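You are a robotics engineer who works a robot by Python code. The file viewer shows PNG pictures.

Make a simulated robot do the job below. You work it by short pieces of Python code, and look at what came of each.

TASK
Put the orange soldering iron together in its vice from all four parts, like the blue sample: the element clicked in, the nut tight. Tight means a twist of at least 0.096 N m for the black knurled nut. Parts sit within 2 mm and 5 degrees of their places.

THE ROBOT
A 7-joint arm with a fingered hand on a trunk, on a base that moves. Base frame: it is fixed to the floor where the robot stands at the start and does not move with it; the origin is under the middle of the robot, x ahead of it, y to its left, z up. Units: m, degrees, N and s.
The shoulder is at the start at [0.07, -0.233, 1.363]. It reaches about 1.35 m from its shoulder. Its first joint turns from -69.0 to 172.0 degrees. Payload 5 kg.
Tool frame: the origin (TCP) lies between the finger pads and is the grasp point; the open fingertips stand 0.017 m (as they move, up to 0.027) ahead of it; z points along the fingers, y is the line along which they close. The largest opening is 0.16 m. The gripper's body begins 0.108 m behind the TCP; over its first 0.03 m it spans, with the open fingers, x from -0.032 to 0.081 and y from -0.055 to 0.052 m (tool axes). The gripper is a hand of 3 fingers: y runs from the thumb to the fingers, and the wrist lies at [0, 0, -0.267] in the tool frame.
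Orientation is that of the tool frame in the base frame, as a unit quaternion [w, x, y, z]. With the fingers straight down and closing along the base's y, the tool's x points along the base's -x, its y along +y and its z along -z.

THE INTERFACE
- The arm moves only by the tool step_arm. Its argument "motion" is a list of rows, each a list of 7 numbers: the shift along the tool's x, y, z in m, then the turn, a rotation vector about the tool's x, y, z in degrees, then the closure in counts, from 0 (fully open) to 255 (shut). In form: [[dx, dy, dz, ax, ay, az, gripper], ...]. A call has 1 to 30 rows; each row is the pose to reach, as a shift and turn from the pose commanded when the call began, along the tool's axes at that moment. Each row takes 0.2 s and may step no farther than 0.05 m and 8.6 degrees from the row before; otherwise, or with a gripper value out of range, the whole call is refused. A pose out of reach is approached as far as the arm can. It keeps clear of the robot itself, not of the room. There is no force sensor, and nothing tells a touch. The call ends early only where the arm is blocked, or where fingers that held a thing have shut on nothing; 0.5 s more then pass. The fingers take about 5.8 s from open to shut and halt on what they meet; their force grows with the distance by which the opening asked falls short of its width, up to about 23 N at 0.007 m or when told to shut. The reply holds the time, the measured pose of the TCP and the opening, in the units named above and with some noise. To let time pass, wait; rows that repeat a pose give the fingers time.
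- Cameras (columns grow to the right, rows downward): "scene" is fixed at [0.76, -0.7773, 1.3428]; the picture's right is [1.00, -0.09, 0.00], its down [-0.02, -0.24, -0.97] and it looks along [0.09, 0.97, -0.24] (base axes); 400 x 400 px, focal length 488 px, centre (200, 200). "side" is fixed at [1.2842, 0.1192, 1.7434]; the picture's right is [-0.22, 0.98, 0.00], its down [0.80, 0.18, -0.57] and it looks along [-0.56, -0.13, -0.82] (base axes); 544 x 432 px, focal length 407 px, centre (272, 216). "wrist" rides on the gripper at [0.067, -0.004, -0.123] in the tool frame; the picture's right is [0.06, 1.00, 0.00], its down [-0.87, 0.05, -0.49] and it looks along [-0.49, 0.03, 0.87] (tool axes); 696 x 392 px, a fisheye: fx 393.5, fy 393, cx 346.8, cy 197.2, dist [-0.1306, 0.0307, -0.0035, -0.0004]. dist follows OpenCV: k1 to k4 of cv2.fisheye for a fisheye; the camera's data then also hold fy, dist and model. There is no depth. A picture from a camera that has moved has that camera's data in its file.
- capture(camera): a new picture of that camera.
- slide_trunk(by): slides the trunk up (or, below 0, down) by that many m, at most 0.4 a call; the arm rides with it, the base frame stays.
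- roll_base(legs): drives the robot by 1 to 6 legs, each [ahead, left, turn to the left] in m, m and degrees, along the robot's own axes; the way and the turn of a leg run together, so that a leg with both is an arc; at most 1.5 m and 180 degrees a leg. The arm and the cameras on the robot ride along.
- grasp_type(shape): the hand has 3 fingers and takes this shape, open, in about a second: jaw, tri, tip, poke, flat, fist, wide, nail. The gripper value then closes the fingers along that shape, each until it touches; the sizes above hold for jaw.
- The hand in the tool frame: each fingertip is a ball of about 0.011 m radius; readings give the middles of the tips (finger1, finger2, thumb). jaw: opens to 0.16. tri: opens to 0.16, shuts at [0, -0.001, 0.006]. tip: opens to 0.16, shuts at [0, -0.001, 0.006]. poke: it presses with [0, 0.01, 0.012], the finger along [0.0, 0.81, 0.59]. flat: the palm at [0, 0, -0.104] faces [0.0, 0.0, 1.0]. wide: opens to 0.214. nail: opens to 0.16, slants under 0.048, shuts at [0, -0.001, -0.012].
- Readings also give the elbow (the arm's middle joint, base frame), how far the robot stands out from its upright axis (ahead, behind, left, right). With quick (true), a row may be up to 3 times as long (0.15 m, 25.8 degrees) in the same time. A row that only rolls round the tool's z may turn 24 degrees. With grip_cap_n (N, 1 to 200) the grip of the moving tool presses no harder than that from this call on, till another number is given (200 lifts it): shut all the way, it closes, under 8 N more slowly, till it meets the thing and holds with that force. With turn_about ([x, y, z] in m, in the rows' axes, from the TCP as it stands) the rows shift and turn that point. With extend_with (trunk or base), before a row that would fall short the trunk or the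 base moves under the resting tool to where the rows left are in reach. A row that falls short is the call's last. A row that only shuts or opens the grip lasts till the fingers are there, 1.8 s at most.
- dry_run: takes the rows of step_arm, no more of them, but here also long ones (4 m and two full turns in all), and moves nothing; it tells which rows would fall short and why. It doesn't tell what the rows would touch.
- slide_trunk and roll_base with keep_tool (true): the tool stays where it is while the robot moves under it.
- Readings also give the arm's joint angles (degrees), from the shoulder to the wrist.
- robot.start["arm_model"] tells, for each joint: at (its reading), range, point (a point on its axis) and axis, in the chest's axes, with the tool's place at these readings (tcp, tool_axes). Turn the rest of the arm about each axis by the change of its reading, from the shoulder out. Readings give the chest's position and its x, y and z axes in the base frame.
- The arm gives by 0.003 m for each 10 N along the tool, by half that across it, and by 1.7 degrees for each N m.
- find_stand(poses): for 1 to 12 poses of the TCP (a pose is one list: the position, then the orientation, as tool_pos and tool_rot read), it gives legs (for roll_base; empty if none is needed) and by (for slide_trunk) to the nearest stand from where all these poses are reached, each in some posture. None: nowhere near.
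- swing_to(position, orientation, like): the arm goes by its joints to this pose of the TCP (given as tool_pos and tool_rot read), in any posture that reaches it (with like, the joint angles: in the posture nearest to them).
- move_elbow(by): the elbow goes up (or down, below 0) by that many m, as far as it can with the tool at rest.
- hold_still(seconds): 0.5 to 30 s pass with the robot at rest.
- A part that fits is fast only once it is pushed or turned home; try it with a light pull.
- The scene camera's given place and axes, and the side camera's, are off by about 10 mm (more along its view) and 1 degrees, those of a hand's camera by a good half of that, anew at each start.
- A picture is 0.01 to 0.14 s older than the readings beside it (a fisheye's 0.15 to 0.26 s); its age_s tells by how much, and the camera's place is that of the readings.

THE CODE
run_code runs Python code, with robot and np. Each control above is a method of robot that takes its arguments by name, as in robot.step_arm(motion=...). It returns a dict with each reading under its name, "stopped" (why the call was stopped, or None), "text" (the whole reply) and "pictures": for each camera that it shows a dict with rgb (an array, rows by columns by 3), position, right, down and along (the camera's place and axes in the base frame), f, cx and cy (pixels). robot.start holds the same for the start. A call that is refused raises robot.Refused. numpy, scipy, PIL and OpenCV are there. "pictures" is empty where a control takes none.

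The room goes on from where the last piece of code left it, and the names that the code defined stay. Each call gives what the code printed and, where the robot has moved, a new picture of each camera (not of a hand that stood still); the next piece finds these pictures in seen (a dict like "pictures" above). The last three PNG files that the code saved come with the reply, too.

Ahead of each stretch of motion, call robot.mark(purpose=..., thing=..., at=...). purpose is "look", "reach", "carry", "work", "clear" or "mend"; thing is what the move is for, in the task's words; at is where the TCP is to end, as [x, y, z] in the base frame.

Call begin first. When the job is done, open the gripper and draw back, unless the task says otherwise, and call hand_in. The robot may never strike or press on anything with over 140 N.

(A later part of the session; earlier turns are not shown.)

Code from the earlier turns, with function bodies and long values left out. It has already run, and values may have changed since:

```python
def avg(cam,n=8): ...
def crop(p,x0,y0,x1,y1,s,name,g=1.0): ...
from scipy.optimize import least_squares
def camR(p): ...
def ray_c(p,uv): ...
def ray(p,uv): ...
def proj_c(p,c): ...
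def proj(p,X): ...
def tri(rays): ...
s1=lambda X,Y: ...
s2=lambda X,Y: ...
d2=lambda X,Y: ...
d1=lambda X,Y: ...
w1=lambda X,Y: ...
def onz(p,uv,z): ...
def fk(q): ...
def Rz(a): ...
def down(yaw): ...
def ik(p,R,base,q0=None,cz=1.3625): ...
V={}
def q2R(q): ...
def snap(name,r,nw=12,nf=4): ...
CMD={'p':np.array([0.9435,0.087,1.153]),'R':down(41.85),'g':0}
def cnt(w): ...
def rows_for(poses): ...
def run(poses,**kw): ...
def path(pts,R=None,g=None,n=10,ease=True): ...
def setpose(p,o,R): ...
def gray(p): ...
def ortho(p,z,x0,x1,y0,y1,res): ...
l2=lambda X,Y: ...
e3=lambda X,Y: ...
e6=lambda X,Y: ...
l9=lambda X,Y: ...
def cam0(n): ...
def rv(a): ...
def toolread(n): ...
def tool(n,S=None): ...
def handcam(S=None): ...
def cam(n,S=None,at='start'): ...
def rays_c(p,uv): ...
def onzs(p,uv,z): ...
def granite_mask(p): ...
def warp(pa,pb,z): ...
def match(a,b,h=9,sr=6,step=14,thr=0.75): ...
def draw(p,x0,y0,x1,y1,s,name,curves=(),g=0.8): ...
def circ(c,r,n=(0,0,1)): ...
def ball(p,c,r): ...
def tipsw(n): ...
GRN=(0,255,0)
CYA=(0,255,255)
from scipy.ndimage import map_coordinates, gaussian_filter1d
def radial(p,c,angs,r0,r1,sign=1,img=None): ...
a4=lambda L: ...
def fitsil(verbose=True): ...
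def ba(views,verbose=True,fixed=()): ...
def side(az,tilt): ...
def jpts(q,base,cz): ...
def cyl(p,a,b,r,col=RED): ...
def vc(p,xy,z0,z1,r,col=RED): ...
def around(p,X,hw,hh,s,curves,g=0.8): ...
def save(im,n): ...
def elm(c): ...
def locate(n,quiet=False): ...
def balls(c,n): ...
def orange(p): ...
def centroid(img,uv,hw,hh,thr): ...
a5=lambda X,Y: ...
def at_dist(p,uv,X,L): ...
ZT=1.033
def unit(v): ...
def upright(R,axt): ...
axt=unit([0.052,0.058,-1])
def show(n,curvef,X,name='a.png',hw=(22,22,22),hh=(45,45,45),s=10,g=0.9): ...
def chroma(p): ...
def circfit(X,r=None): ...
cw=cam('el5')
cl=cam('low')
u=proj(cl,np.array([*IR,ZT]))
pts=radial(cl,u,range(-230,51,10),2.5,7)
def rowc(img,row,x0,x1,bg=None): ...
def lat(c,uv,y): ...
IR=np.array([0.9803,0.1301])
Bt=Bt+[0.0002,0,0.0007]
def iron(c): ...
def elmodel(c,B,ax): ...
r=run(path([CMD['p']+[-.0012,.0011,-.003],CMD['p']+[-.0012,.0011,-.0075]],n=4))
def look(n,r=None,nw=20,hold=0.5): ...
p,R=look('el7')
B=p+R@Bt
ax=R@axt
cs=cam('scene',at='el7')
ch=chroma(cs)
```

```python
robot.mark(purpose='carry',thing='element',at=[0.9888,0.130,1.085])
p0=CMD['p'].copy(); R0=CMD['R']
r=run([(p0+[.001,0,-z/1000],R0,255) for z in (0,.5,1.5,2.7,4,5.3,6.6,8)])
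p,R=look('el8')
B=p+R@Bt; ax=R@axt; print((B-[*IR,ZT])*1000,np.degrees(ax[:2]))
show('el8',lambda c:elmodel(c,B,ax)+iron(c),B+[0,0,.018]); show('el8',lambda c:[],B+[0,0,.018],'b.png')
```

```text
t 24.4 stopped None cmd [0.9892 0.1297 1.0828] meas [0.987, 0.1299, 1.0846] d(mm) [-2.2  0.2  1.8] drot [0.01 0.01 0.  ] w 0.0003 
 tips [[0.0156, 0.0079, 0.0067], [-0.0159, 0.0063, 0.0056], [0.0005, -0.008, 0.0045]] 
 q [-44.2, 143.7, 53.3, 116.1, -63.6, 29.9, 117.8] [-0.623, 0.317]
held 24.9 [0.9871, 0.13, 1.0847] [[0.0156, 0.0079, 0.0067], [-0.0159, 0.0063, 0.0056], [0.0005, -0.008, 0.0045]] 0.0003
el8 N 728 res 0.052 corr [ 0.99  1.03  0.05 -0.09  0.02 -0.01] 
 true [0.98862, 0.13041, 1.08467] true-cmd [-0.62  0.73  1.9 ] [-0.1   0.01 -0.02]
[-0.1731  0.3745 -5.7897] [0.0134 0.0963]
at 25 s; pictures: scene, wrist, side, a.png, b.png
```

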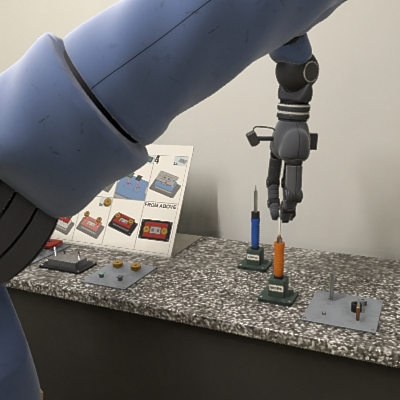

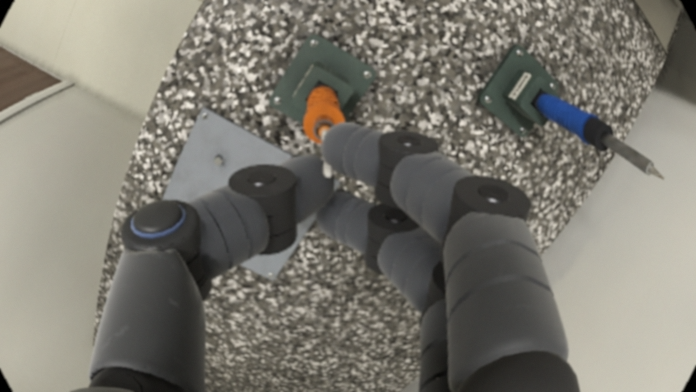

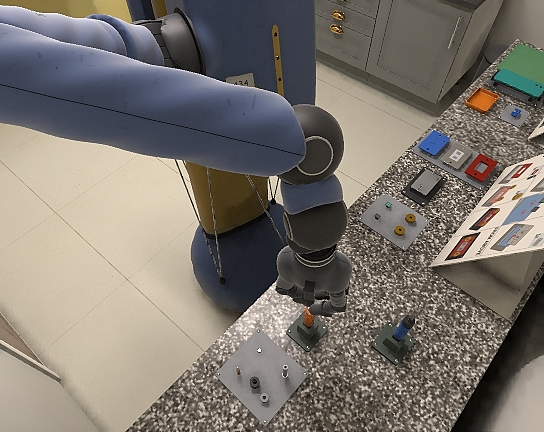

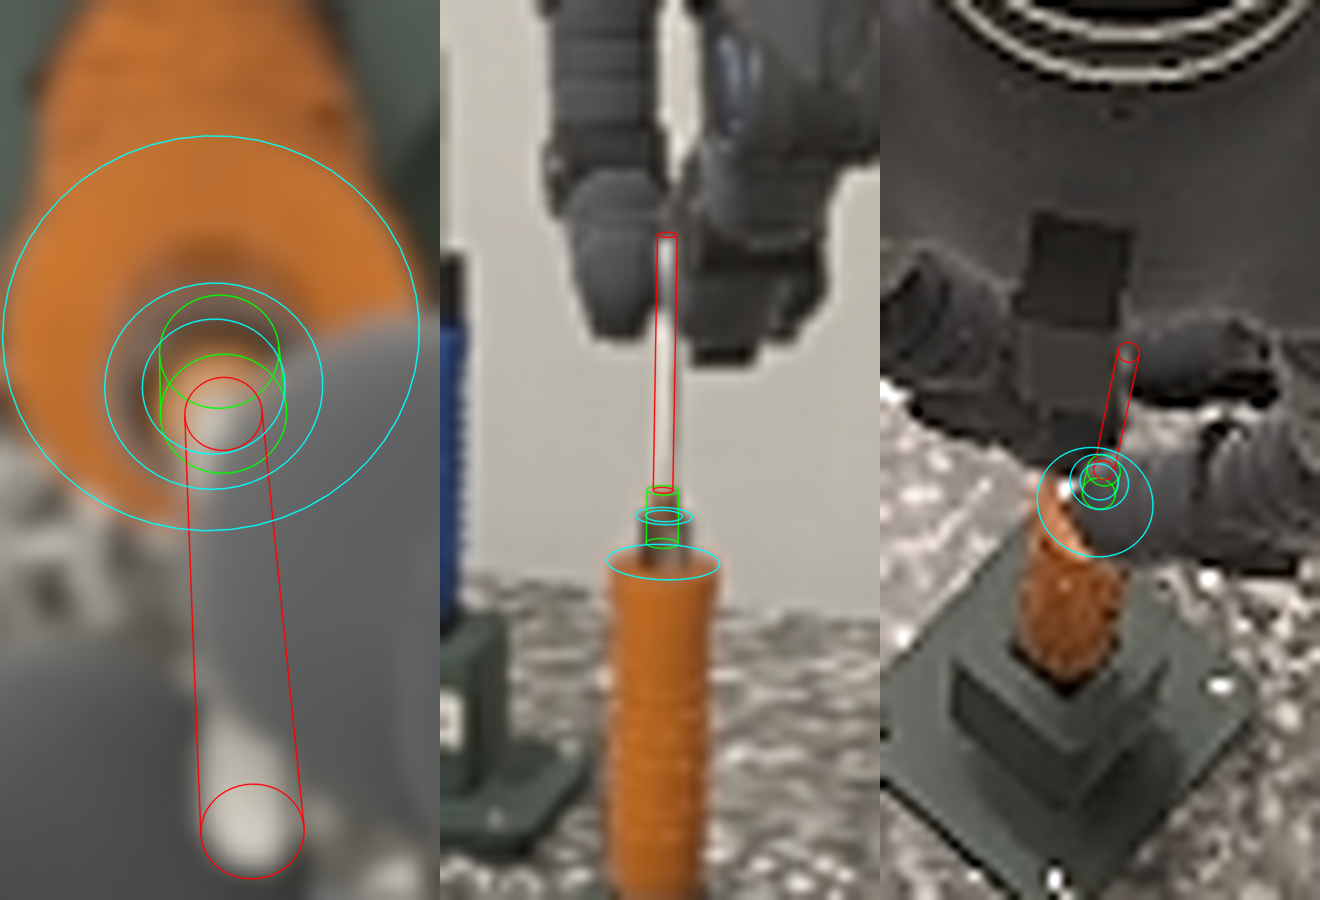

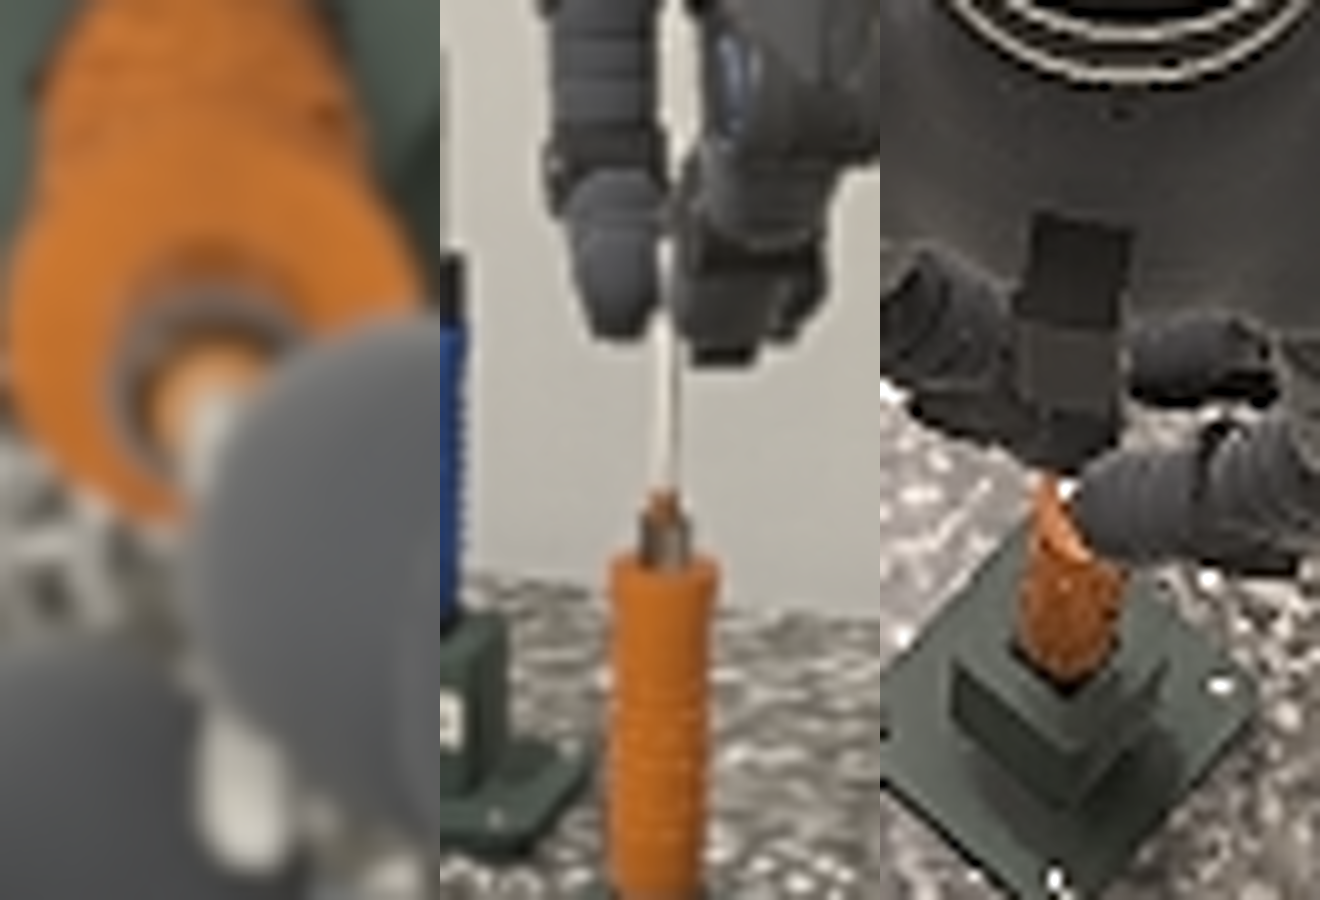

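```python
robot.mark(purpose='work',thing='element',at=[0.9888,0.130,1.077])
p0=CMD['p'].copy()
r=run([(p0+[.0001,-.0003,-z/1000],R0,255) for z in (1.3,2.6,4,5.3,6.6,8)])
p,R=look('el9')
B=p+R@Bt; ax=R@axt; print((B-[*IR,ZT])*1000,np.degrees(ax[:2]))
show('el9',lambda c:elmodel(c,B,ax)+iron(c),B+[0,0,.018]); show('el9',lambda c:[],B+[0,0,.018],'b.png')
cw=cam('el7'); cs=cam('scene')
save(np.hstack([draw(cw,550,95,670,185,8,None,[],.8),draw(cs,240,178,272,226,15,None,[],.8)]),'c.png')
```

```text
t 26.5 stopped None cmd [0.9893 0.1294 1.0748] meas [0.9875, 0.1292, 1.0779] d(mm) [-1.8 -0.2  3.1] drot [0.01 0.01 0.  ] w 0.0003 
 tips [[0.0158, 0.0076, 0.0046], [-0.0159, 0.0063, 0.0056], [-0.0007, -0.0078, 0.0027]] 
 q [-44.6, 143.7, 53.1, 116.3, -63.2, 29.4, 118.0] [-0.623, 0.317]
held 27.0 [0.9875, 0.1293, 1.0779] [[0.0158, 0.0076, 0.0046], [-0.0159, 0.0063, 0.0056], [-0.0007, -0.0078, 0.0027]] 0.0003
el9 N 708 res 0.05 corr [ 0.58  0.4   0.54 -0.04  0.03 -0.02] 
 true [0.98819, 0.12989, 1.07863] true-cmd [-1.15  0.51  3.86] [-0.06  0.05 -0.02]
[ -0.6379  -0.1152 -11.8224] [0.0549 0.0632]
at 27 s; pictures: scene, wrist, side, a.png, b.png, c.png
```

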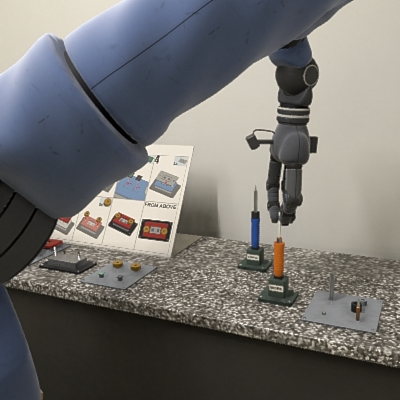

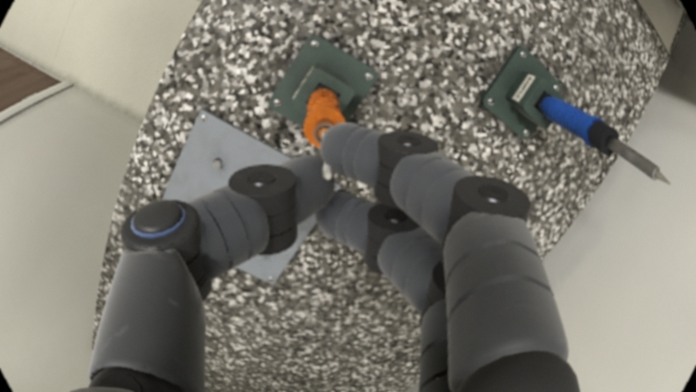

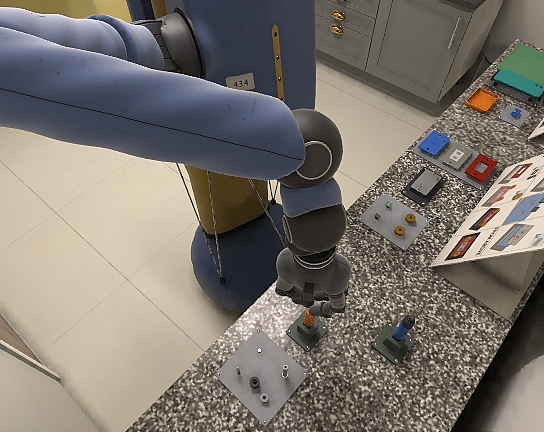

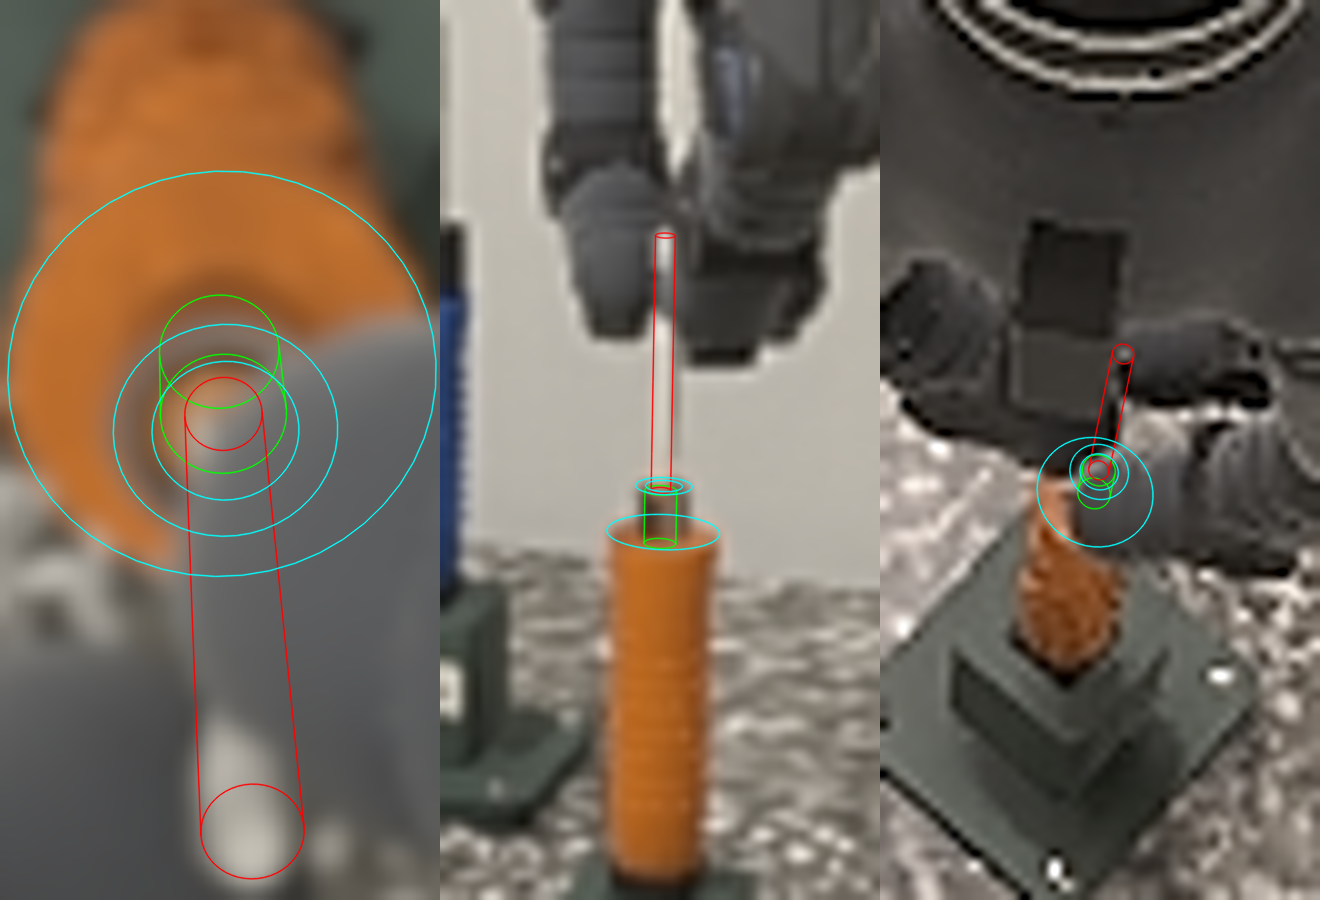

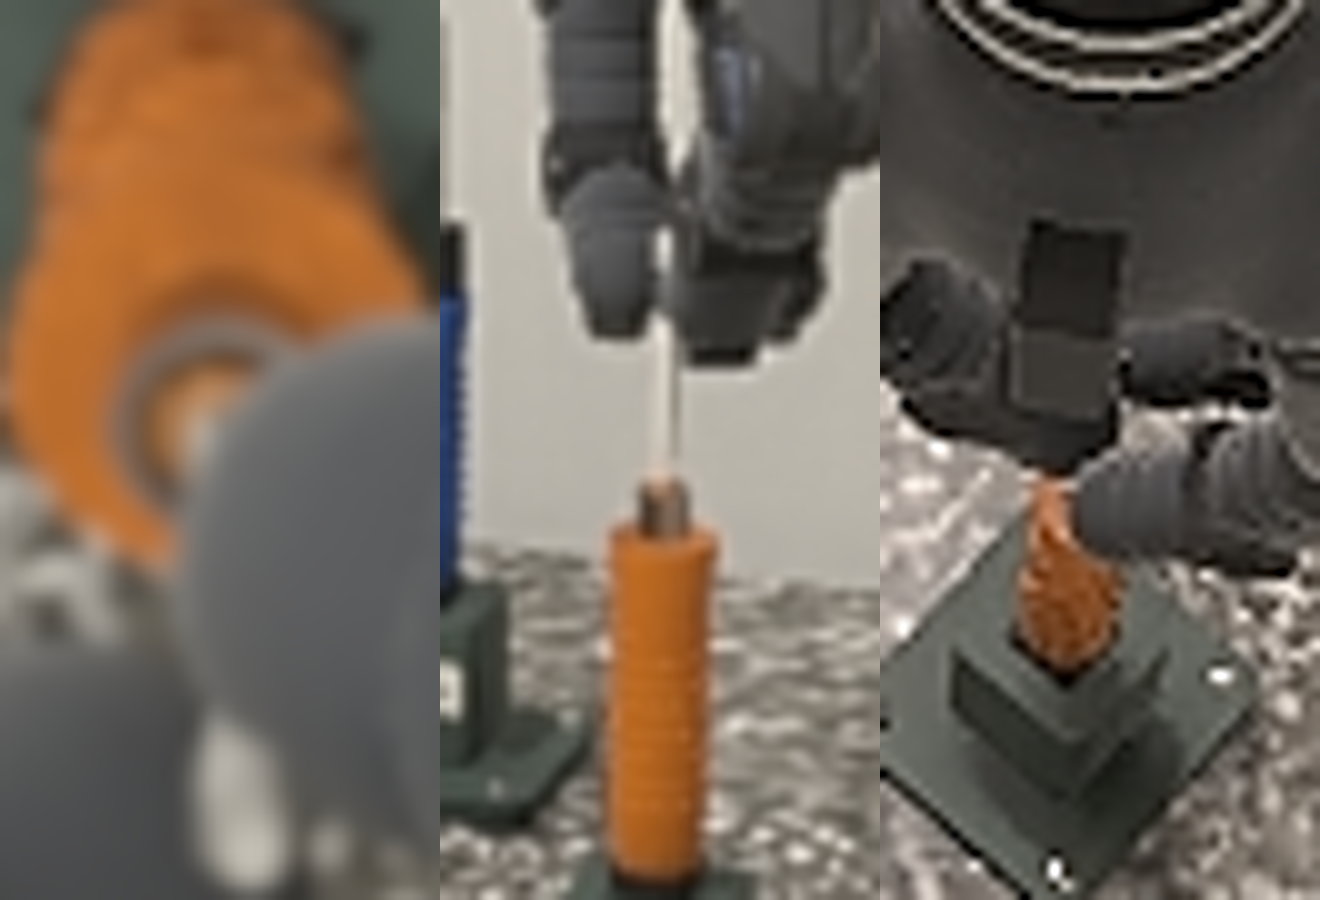

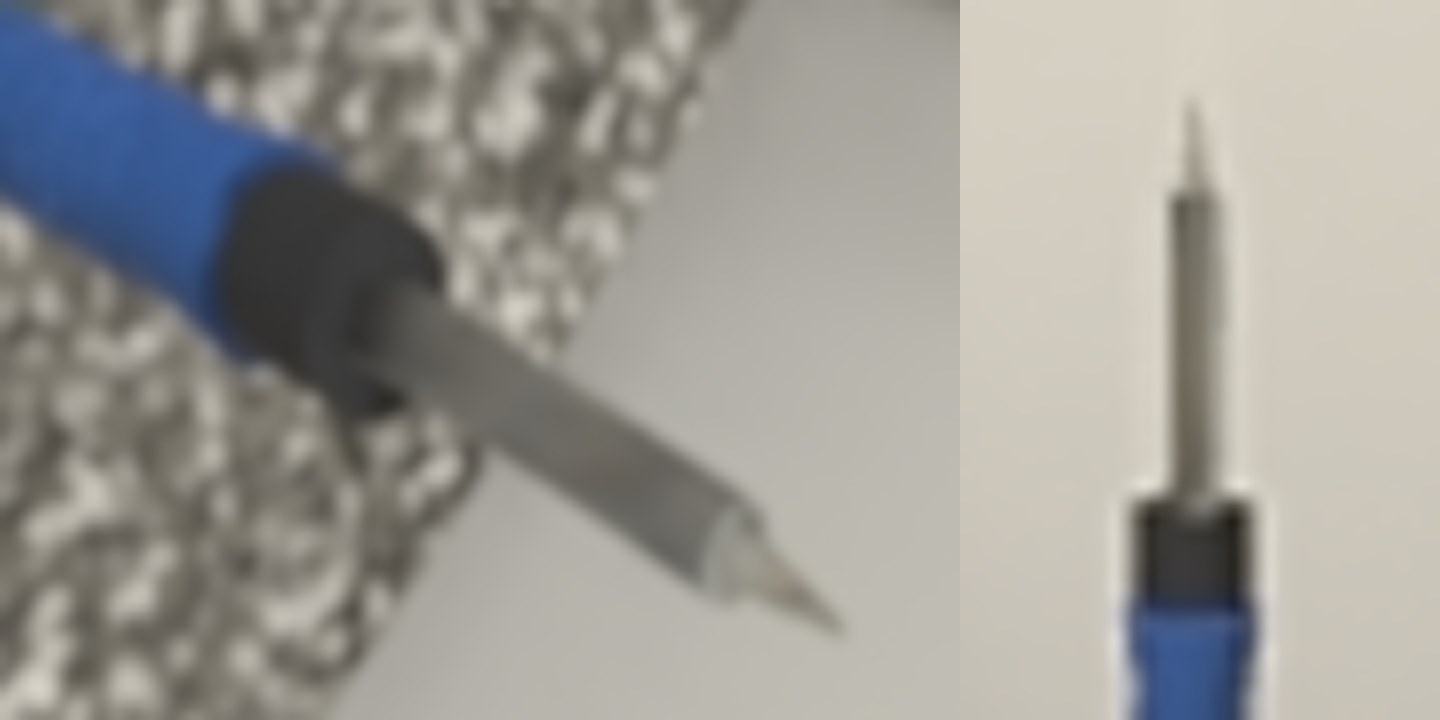

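```python
robot.mark(purpose='work',thing='element',at=[0.9888,0.130,1.075])
p0=CMD['p'].copy()
r=run([(p0+[.0004*z/5,0,-z/1000],R0,255) for z in (.5,1.5,2.7,4,5)],grip_cap_n=14)
p,R=look('el10')
B=p+R@Bt; ax=R@axt; print((B-[*IR,ZT])*1000,np.degrees(ax[:2]))
def strip(ns,c,X,hw,hh,s,name,curvef=lambda c:[],g=.9):
    save(np.hstack([around(cc,X,hw,hh,s,curvef(cc),g) for cc in [cam(n) if c=='wrist' else cam(c,at=n) for n in ns]]),name)
strip(['el8','el9','el10'],'wrist',[*IR,ZT+.015],22,45,10,'a.png',iron)
strip(['el8','el9','el10'],'scene',[*IR,ZT+.025],15,28,15,'b.png')
```

```text
t 28.3 stopped None cmd [0.9897 0.1294 1.0698] meas [0.9882, 0.1312, 1.0755] d(mm) [-1.5  1.8  5.7] drot [0.01 0.12 0.  ] w 0.0003 
 tips [[0.015, 0.007, 0.0049], [-0.0149, 0.0052, 0.0045], [-0.0002, -0.0072, 0.0029]] 
 q [-44.9, 143.7, 53.0, 116.2, -63.0, 29.2, 118.0] [-0.623, 0.317]
held 28.8 [0.9884, 0.1311, 1.0753] [[0.015, 0.007, 0.0049], [-0.0149, 0.0052, 0.0045], [-0.0002, -0.0072, 0.0029]] 0.0003
el10 N 696 res 0.049 corr [ 0.64  0.44 -0.42 -0.05  0.01 -0.  ] 
 true [0.98881, 0.13028, 1.07568] true-cmd [-0.93  0.89  5.9 ] [-0.02  0.09 -0.03]
[ -0.0615   0.3184 -14.7718] [0.0942 0.0175]
at 29 s; pictures: scene, wrist, side, a.png, b.png
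```

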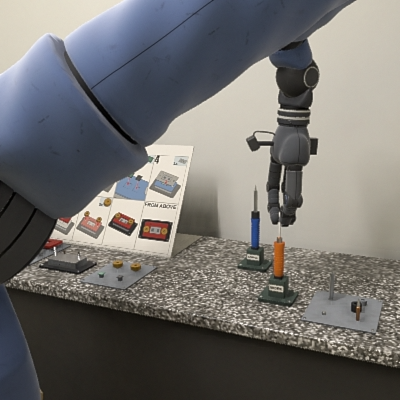

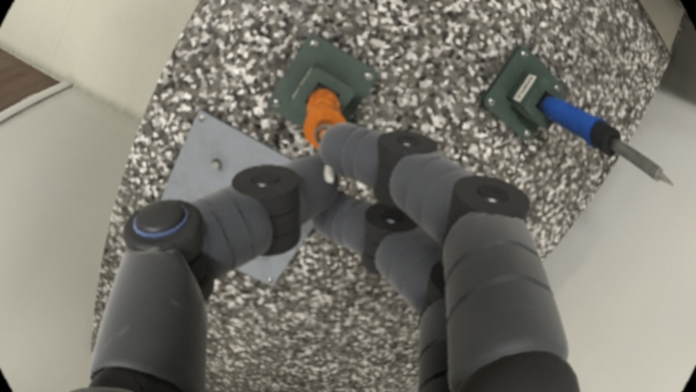

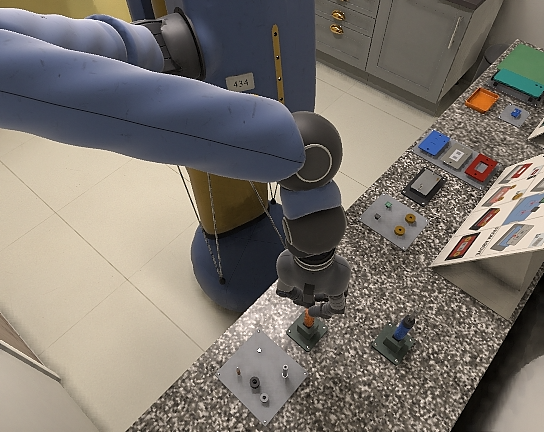

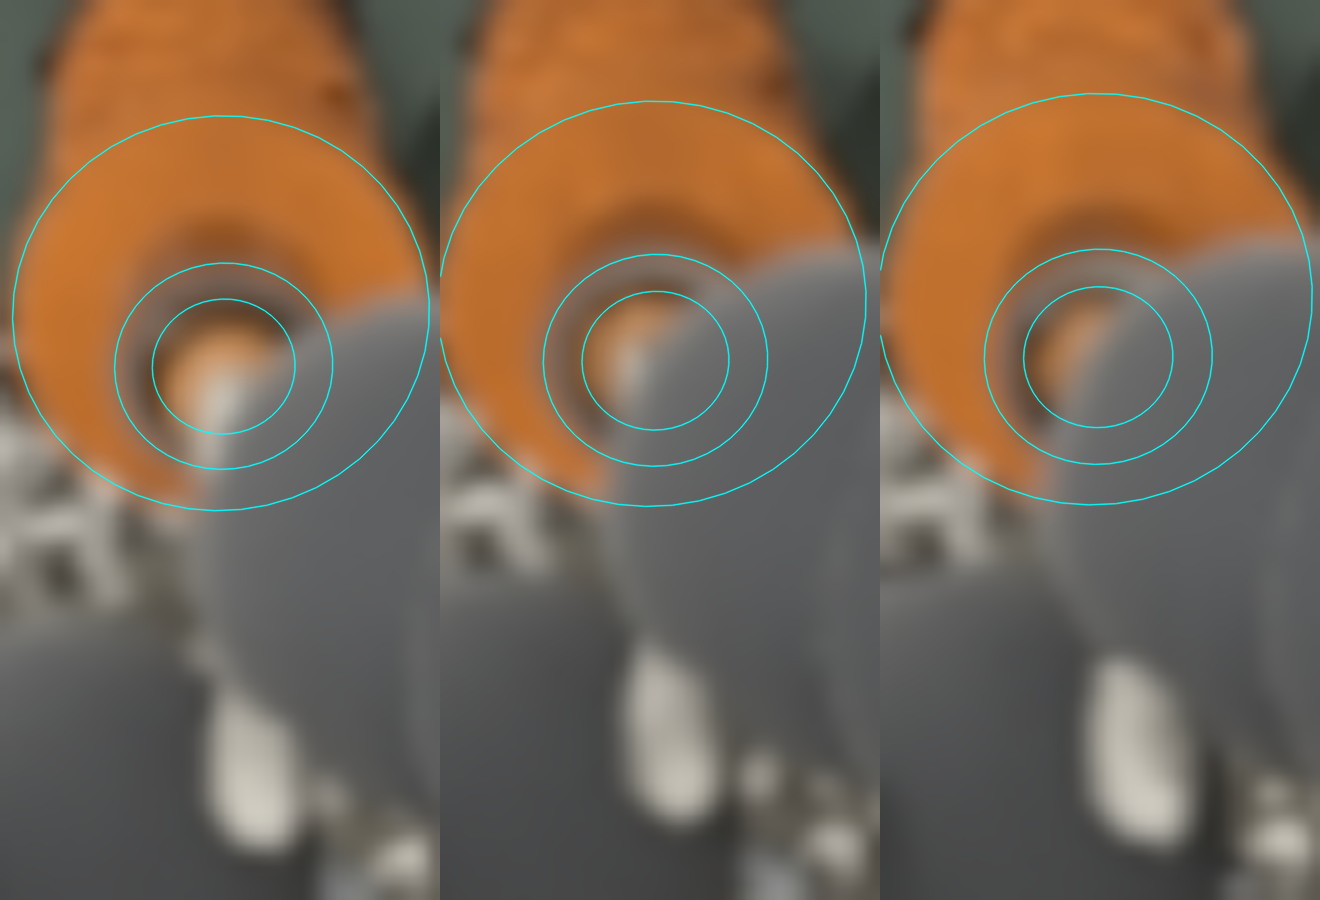

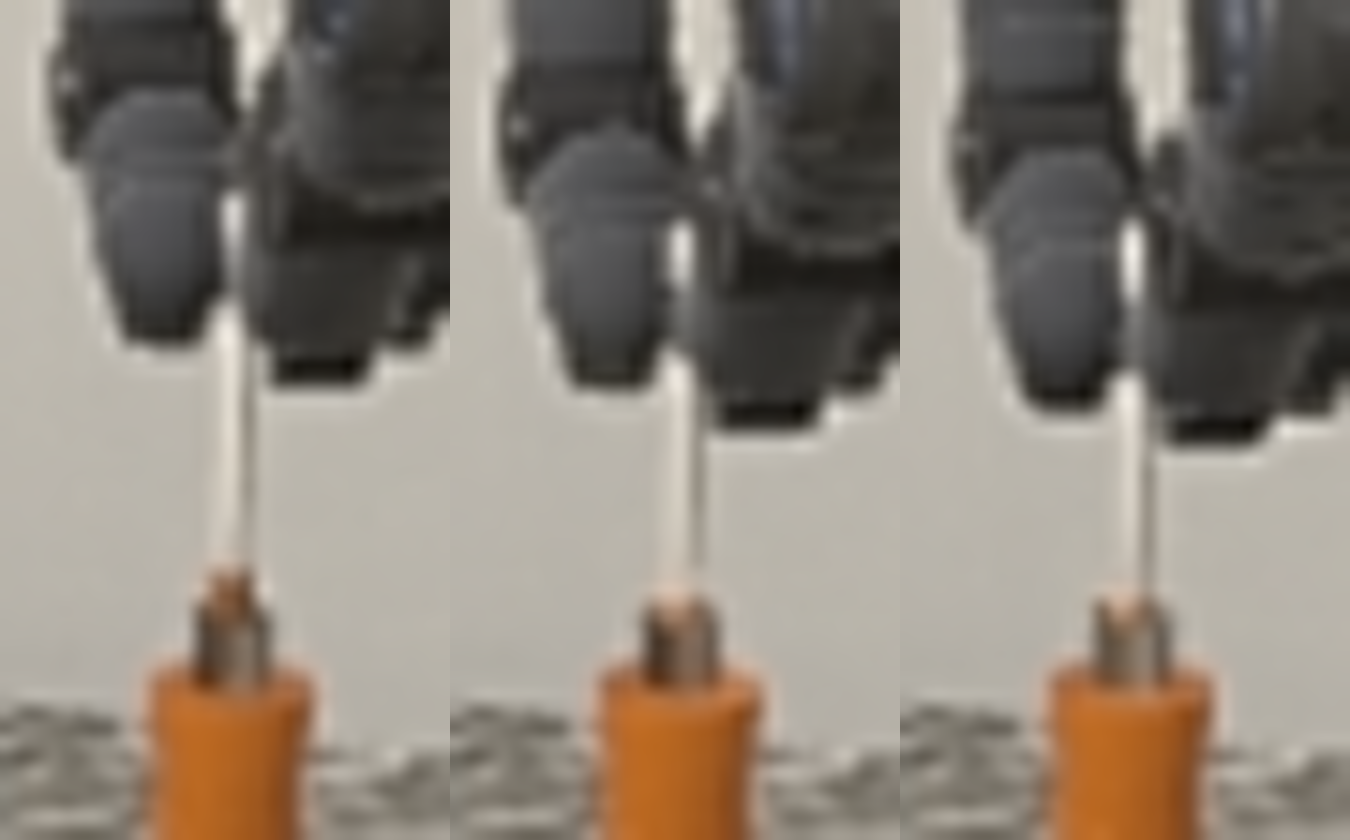

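```python
robot.mark(purpose='work',thing='element',at=[0.9888,0.130,1.079])
p0=CMD['p'].copy()
r=run([(p0+[-.0003*z/7,0,z/1000],R0,255) for z in (2,4,5.5,6.7,7.5)],grip_cap_n=3)
p,R=look('el11')
strip(['el9','el10','el11'],'wrist',[*IR,ZT+.015],22,45,10,'a.png',iron)
strip(['el9','el10','el11'],'scene',[*IR,ZT+.025],15,28,15,'b.png')
```

```text
t 30.3 stopped None cmd [0.9894 0.1294 1.0773] meas [0.9878, 0.1294, 1.079] d(mm) [-1.6  0.   1.7] drot [-0.11  0.01  0.  ] w 0.0003 
 tips [[0.0152, 0.0075, 0.0049], [-0.0149, 0.0068, 0.0059], [0.0002, -0.0092, 0.0038]] 
 q [-44.4, 143.8, 52.9, 116.2, -63.2, 29.5, 117.9] [-0.623, 0.317]
held 30.8 [0.9878, 0.1294, 1.0792] [[0.015, 0.0087, 0.006], [-0.0149, 0.0068, 0.0059], [0.0002, -0.0092, 0.0038]] 0.0003
el11 N 707 res 0.05 corr [ 0.78  0.21  0.2  -0.04  0.01 -0.02] 
 true [0.98898, 0.12999, 1.07984] true-cmd [-0.44  0.6   2.57] [-0.1  -0.   -0.01]
at 31 s; pictures: scene, wrist, side, a.png, b.png
```

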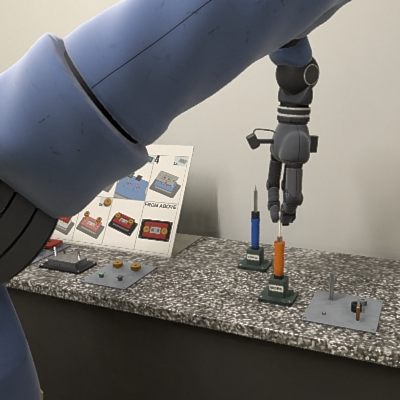

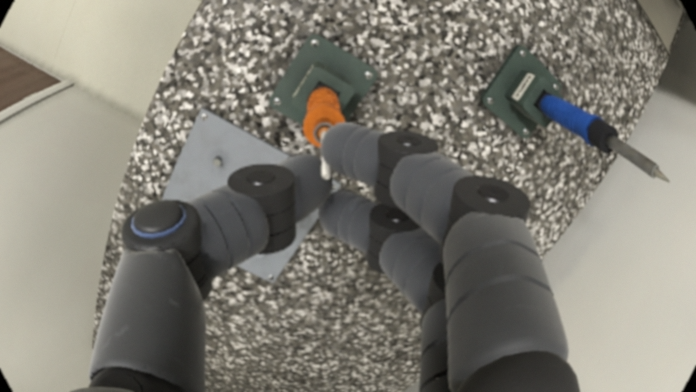

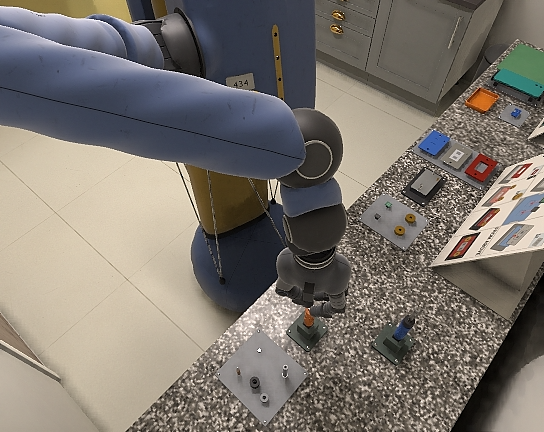

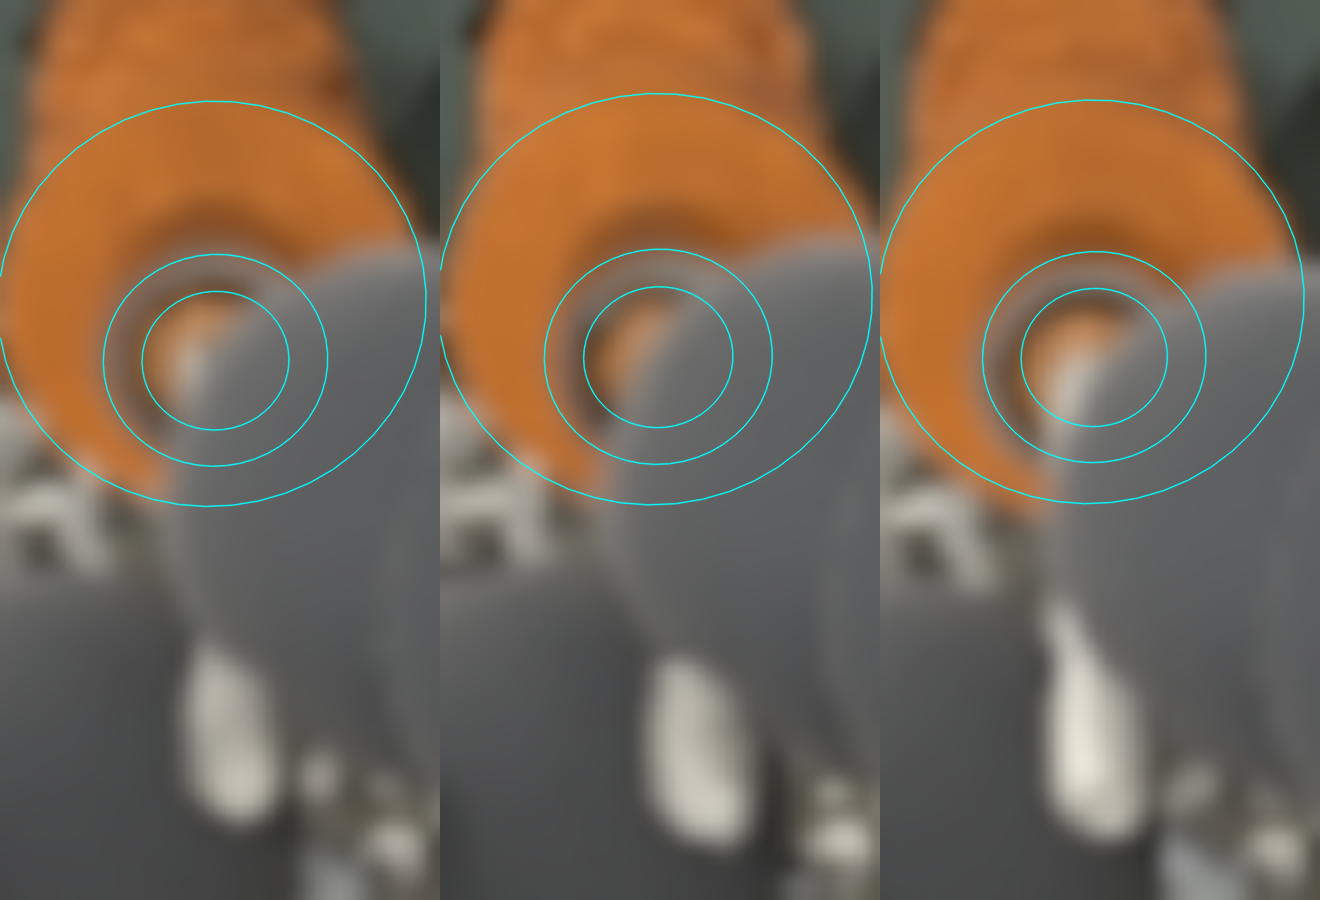

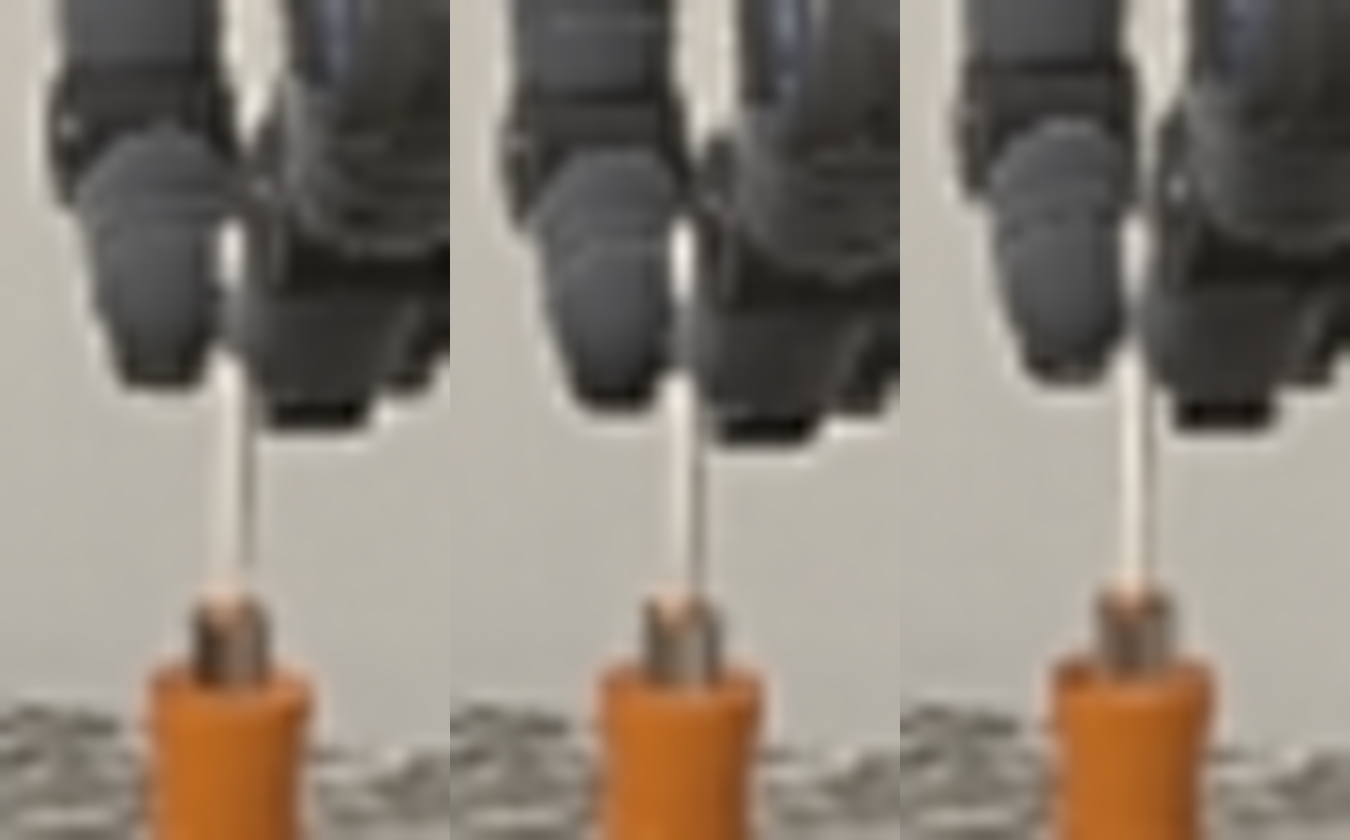

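```python
def shift(a,b,x0,y0,x1,y1):
    A=a[y0:y1,x0:x1]; Y,X=np.mgrid[y0:y1,x0:x1].astype(float)
    s=least_squares(lambda x:(map_coordinates(b,[Y+x[1],X+x[0]],order=3)*x[2]+x[3]-A).ravel(),[0.01,0.01,1,0],diff_step=1e-2); return s.x[:2]
for n in ('el5','el7','el8','el9','el10','el11'):
    ch=chroma(V[n]['scene']); print(n,'top',ch[239:245,275].round(0),ch[239:245,283].round(0),'bottom',ch[273:280,278].round(0),shift(chroma(V['el1']['scene']),ch,270,262,287,282).round(2))
strip(['el1','el10','el11'],'scene',[*IR,ZT-.045],15,30,15,'b.png')
```

```text
el5 top [ 18.  36.  72. 110. 134. 140.] [ 17.  27.  51.  83. 104. 105.] bottom [126. 117.  94.  58.  25.   7.   0.] [0.03 0.03]
el7 top [ 19.  37.  72. 110. 133. 140.] [ 17.  27.  52.  83. 103. 104.] bottom [126. 116.  94.  58.  24.   6.   1.] [0.03 0.02]
el8 top [ 16.  33.  64. 100. 125. 136.] [ 17.  27.  51.  82. 100. 103.] bottom [126. 117.  94.  59.  25.   6.   0.] [0.02 0.03]
el9 top [ 18.  32.  59.  93. 121. 137.] [ 16.  26.  52.  87. 106. 104.] bottom [127. 118.  97.  61.  26.   7.   0.] [0.02 0.06]
el10 top [ 18.  31.  60.  96. 124. 137.] [ 16.  28.  54.  85. 103. 104.] bottom [126. 117.  95.  59.  25.   7.   1.] [0.04 0.04]
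el11 top [ 22.  37.  65.  96. 122. 132.] [ 22.  38.  66.  92. 104. 104.] bottom [121. 105.  74.  37.  12.   2.  -0.] [ 0.1  -0.65]
at 31 s; pictures: b.png
```

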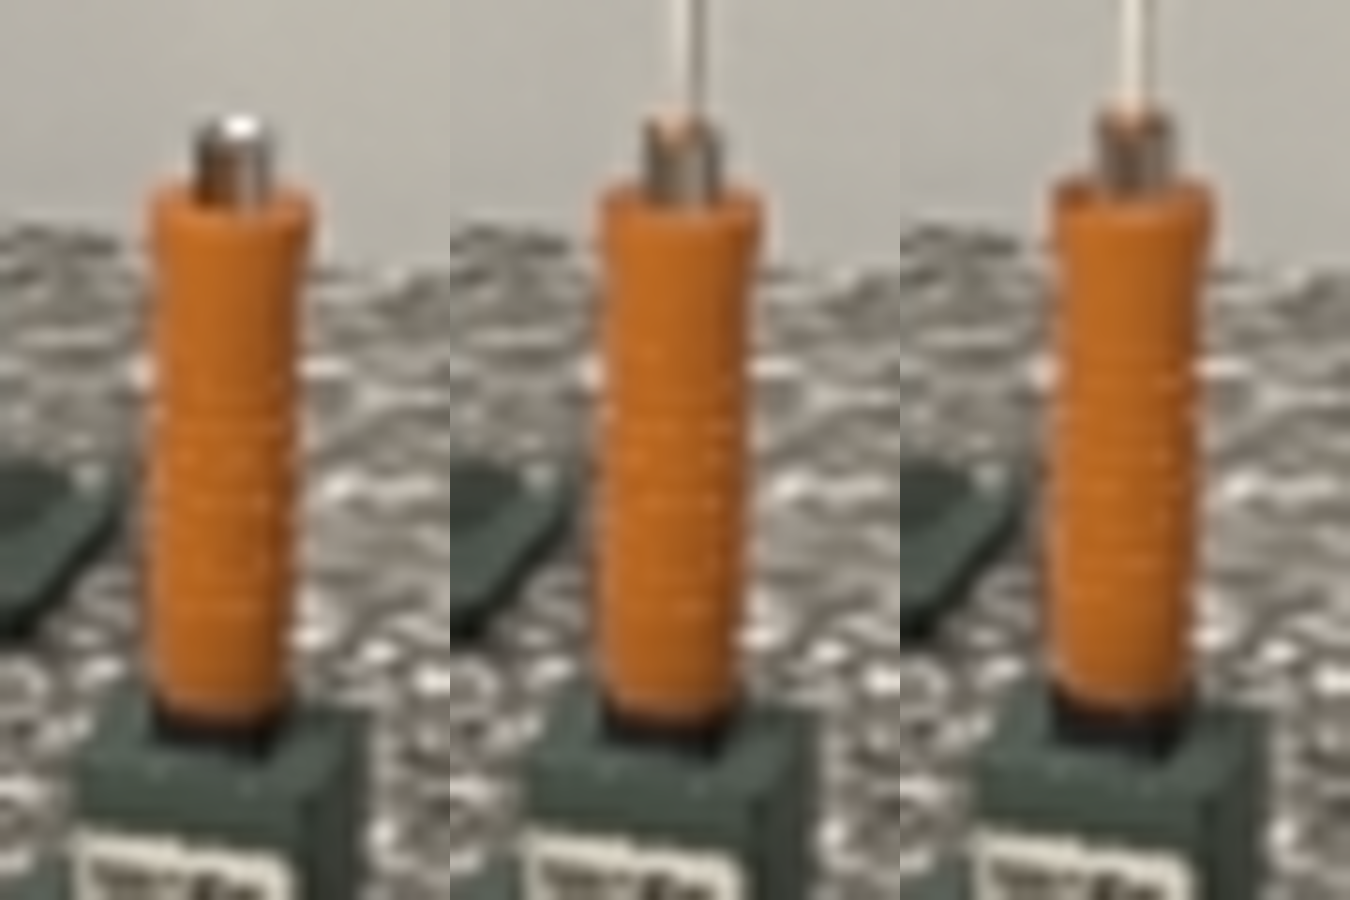

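```python
robot.mark(purpose='work',thing='element',at=[0.9888,0.130,1.0775])
p0=CMD['p'].copy()
r=run([(p0+[0,0,-z/1000],R0,255) for z in (1.3,2.5)])
robot.mark(purpose='clear',thing='element',at=[0.9888,0.130,1.112])
p0=CMD['p'].copy()
r=run([(p0,R0,cnt(.016))]+[(p0+[0,0,z/1000],R0,cnt(.016)) for z in (4,12,22,31,35)])
p,R=look('el12')
print(shift(chroma(V['el1']['scene']),chroma(V['el12']['scene']),270,262,287,282))
ZE=ZT+.052
show('el12',lambda c:vc(c,IR,ZT,ZE,.0019)+iron(c),[*IR,ZT+.025]); show('el12',lambda c:[],[*IR,ZT+.025],'b.png')
```

```text
t 31.4 stopped None cmd [0.9894 0.1294 1.0748] meas [0.9882, 0.13, 1.0769] d(mm) [-1.2  0.6  2.1] drot [-0.11  0.01  0.  ] w 0.0003 
 tips [[0.0155, 0.0081, 0.0047], [-0.0149, 0.0068, 0.0059], [0.0002, -0.0092, 0.0038]] 
 q [-44.5, 143.8, 52.9, 116.3, -63.0, 29.4, 118.1] [-0.623, 0.317]
t 33.8 stopped None cmd [0.9894 0.1294 1.1098] meas [0.9871, 0.13, 1.1114] d(mm) [-2.3  0.6  1.6] drot [-0.11  0.01  0.  ] w 0.0151 
 tips [[0.0151, 0.0183, 0.0057], [-0.0153, 0.0182, 0.0071], [-0.0004, -0.0199, 0.0054]] 
 q [-42.4, 143.9, 54.0, 115.2, -65.0, 32.3, 117.1] [-0.623, 0.317]
held 34.3 [0.9871, 0.1299, 1.1114] [[0.0151, 0.0183, 0.0057], [-0.0153, 0.0182, 0.0071], [-0.0004, -0.0199, 0.0054]] 0.0151
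el12 N 818 res 0.051 corr [ 0.61 -0.03  1.21 -0.03 -0.    0.01] 
 true [0.9882, 0.13022, 1.11222] true-cmd [-1.22  0.84  2.44] [-0.08  0.01 -0.02]
[0.0248 0.0221]
at 34 s; pictures: scene, wrist, side, a.png, b.png
```

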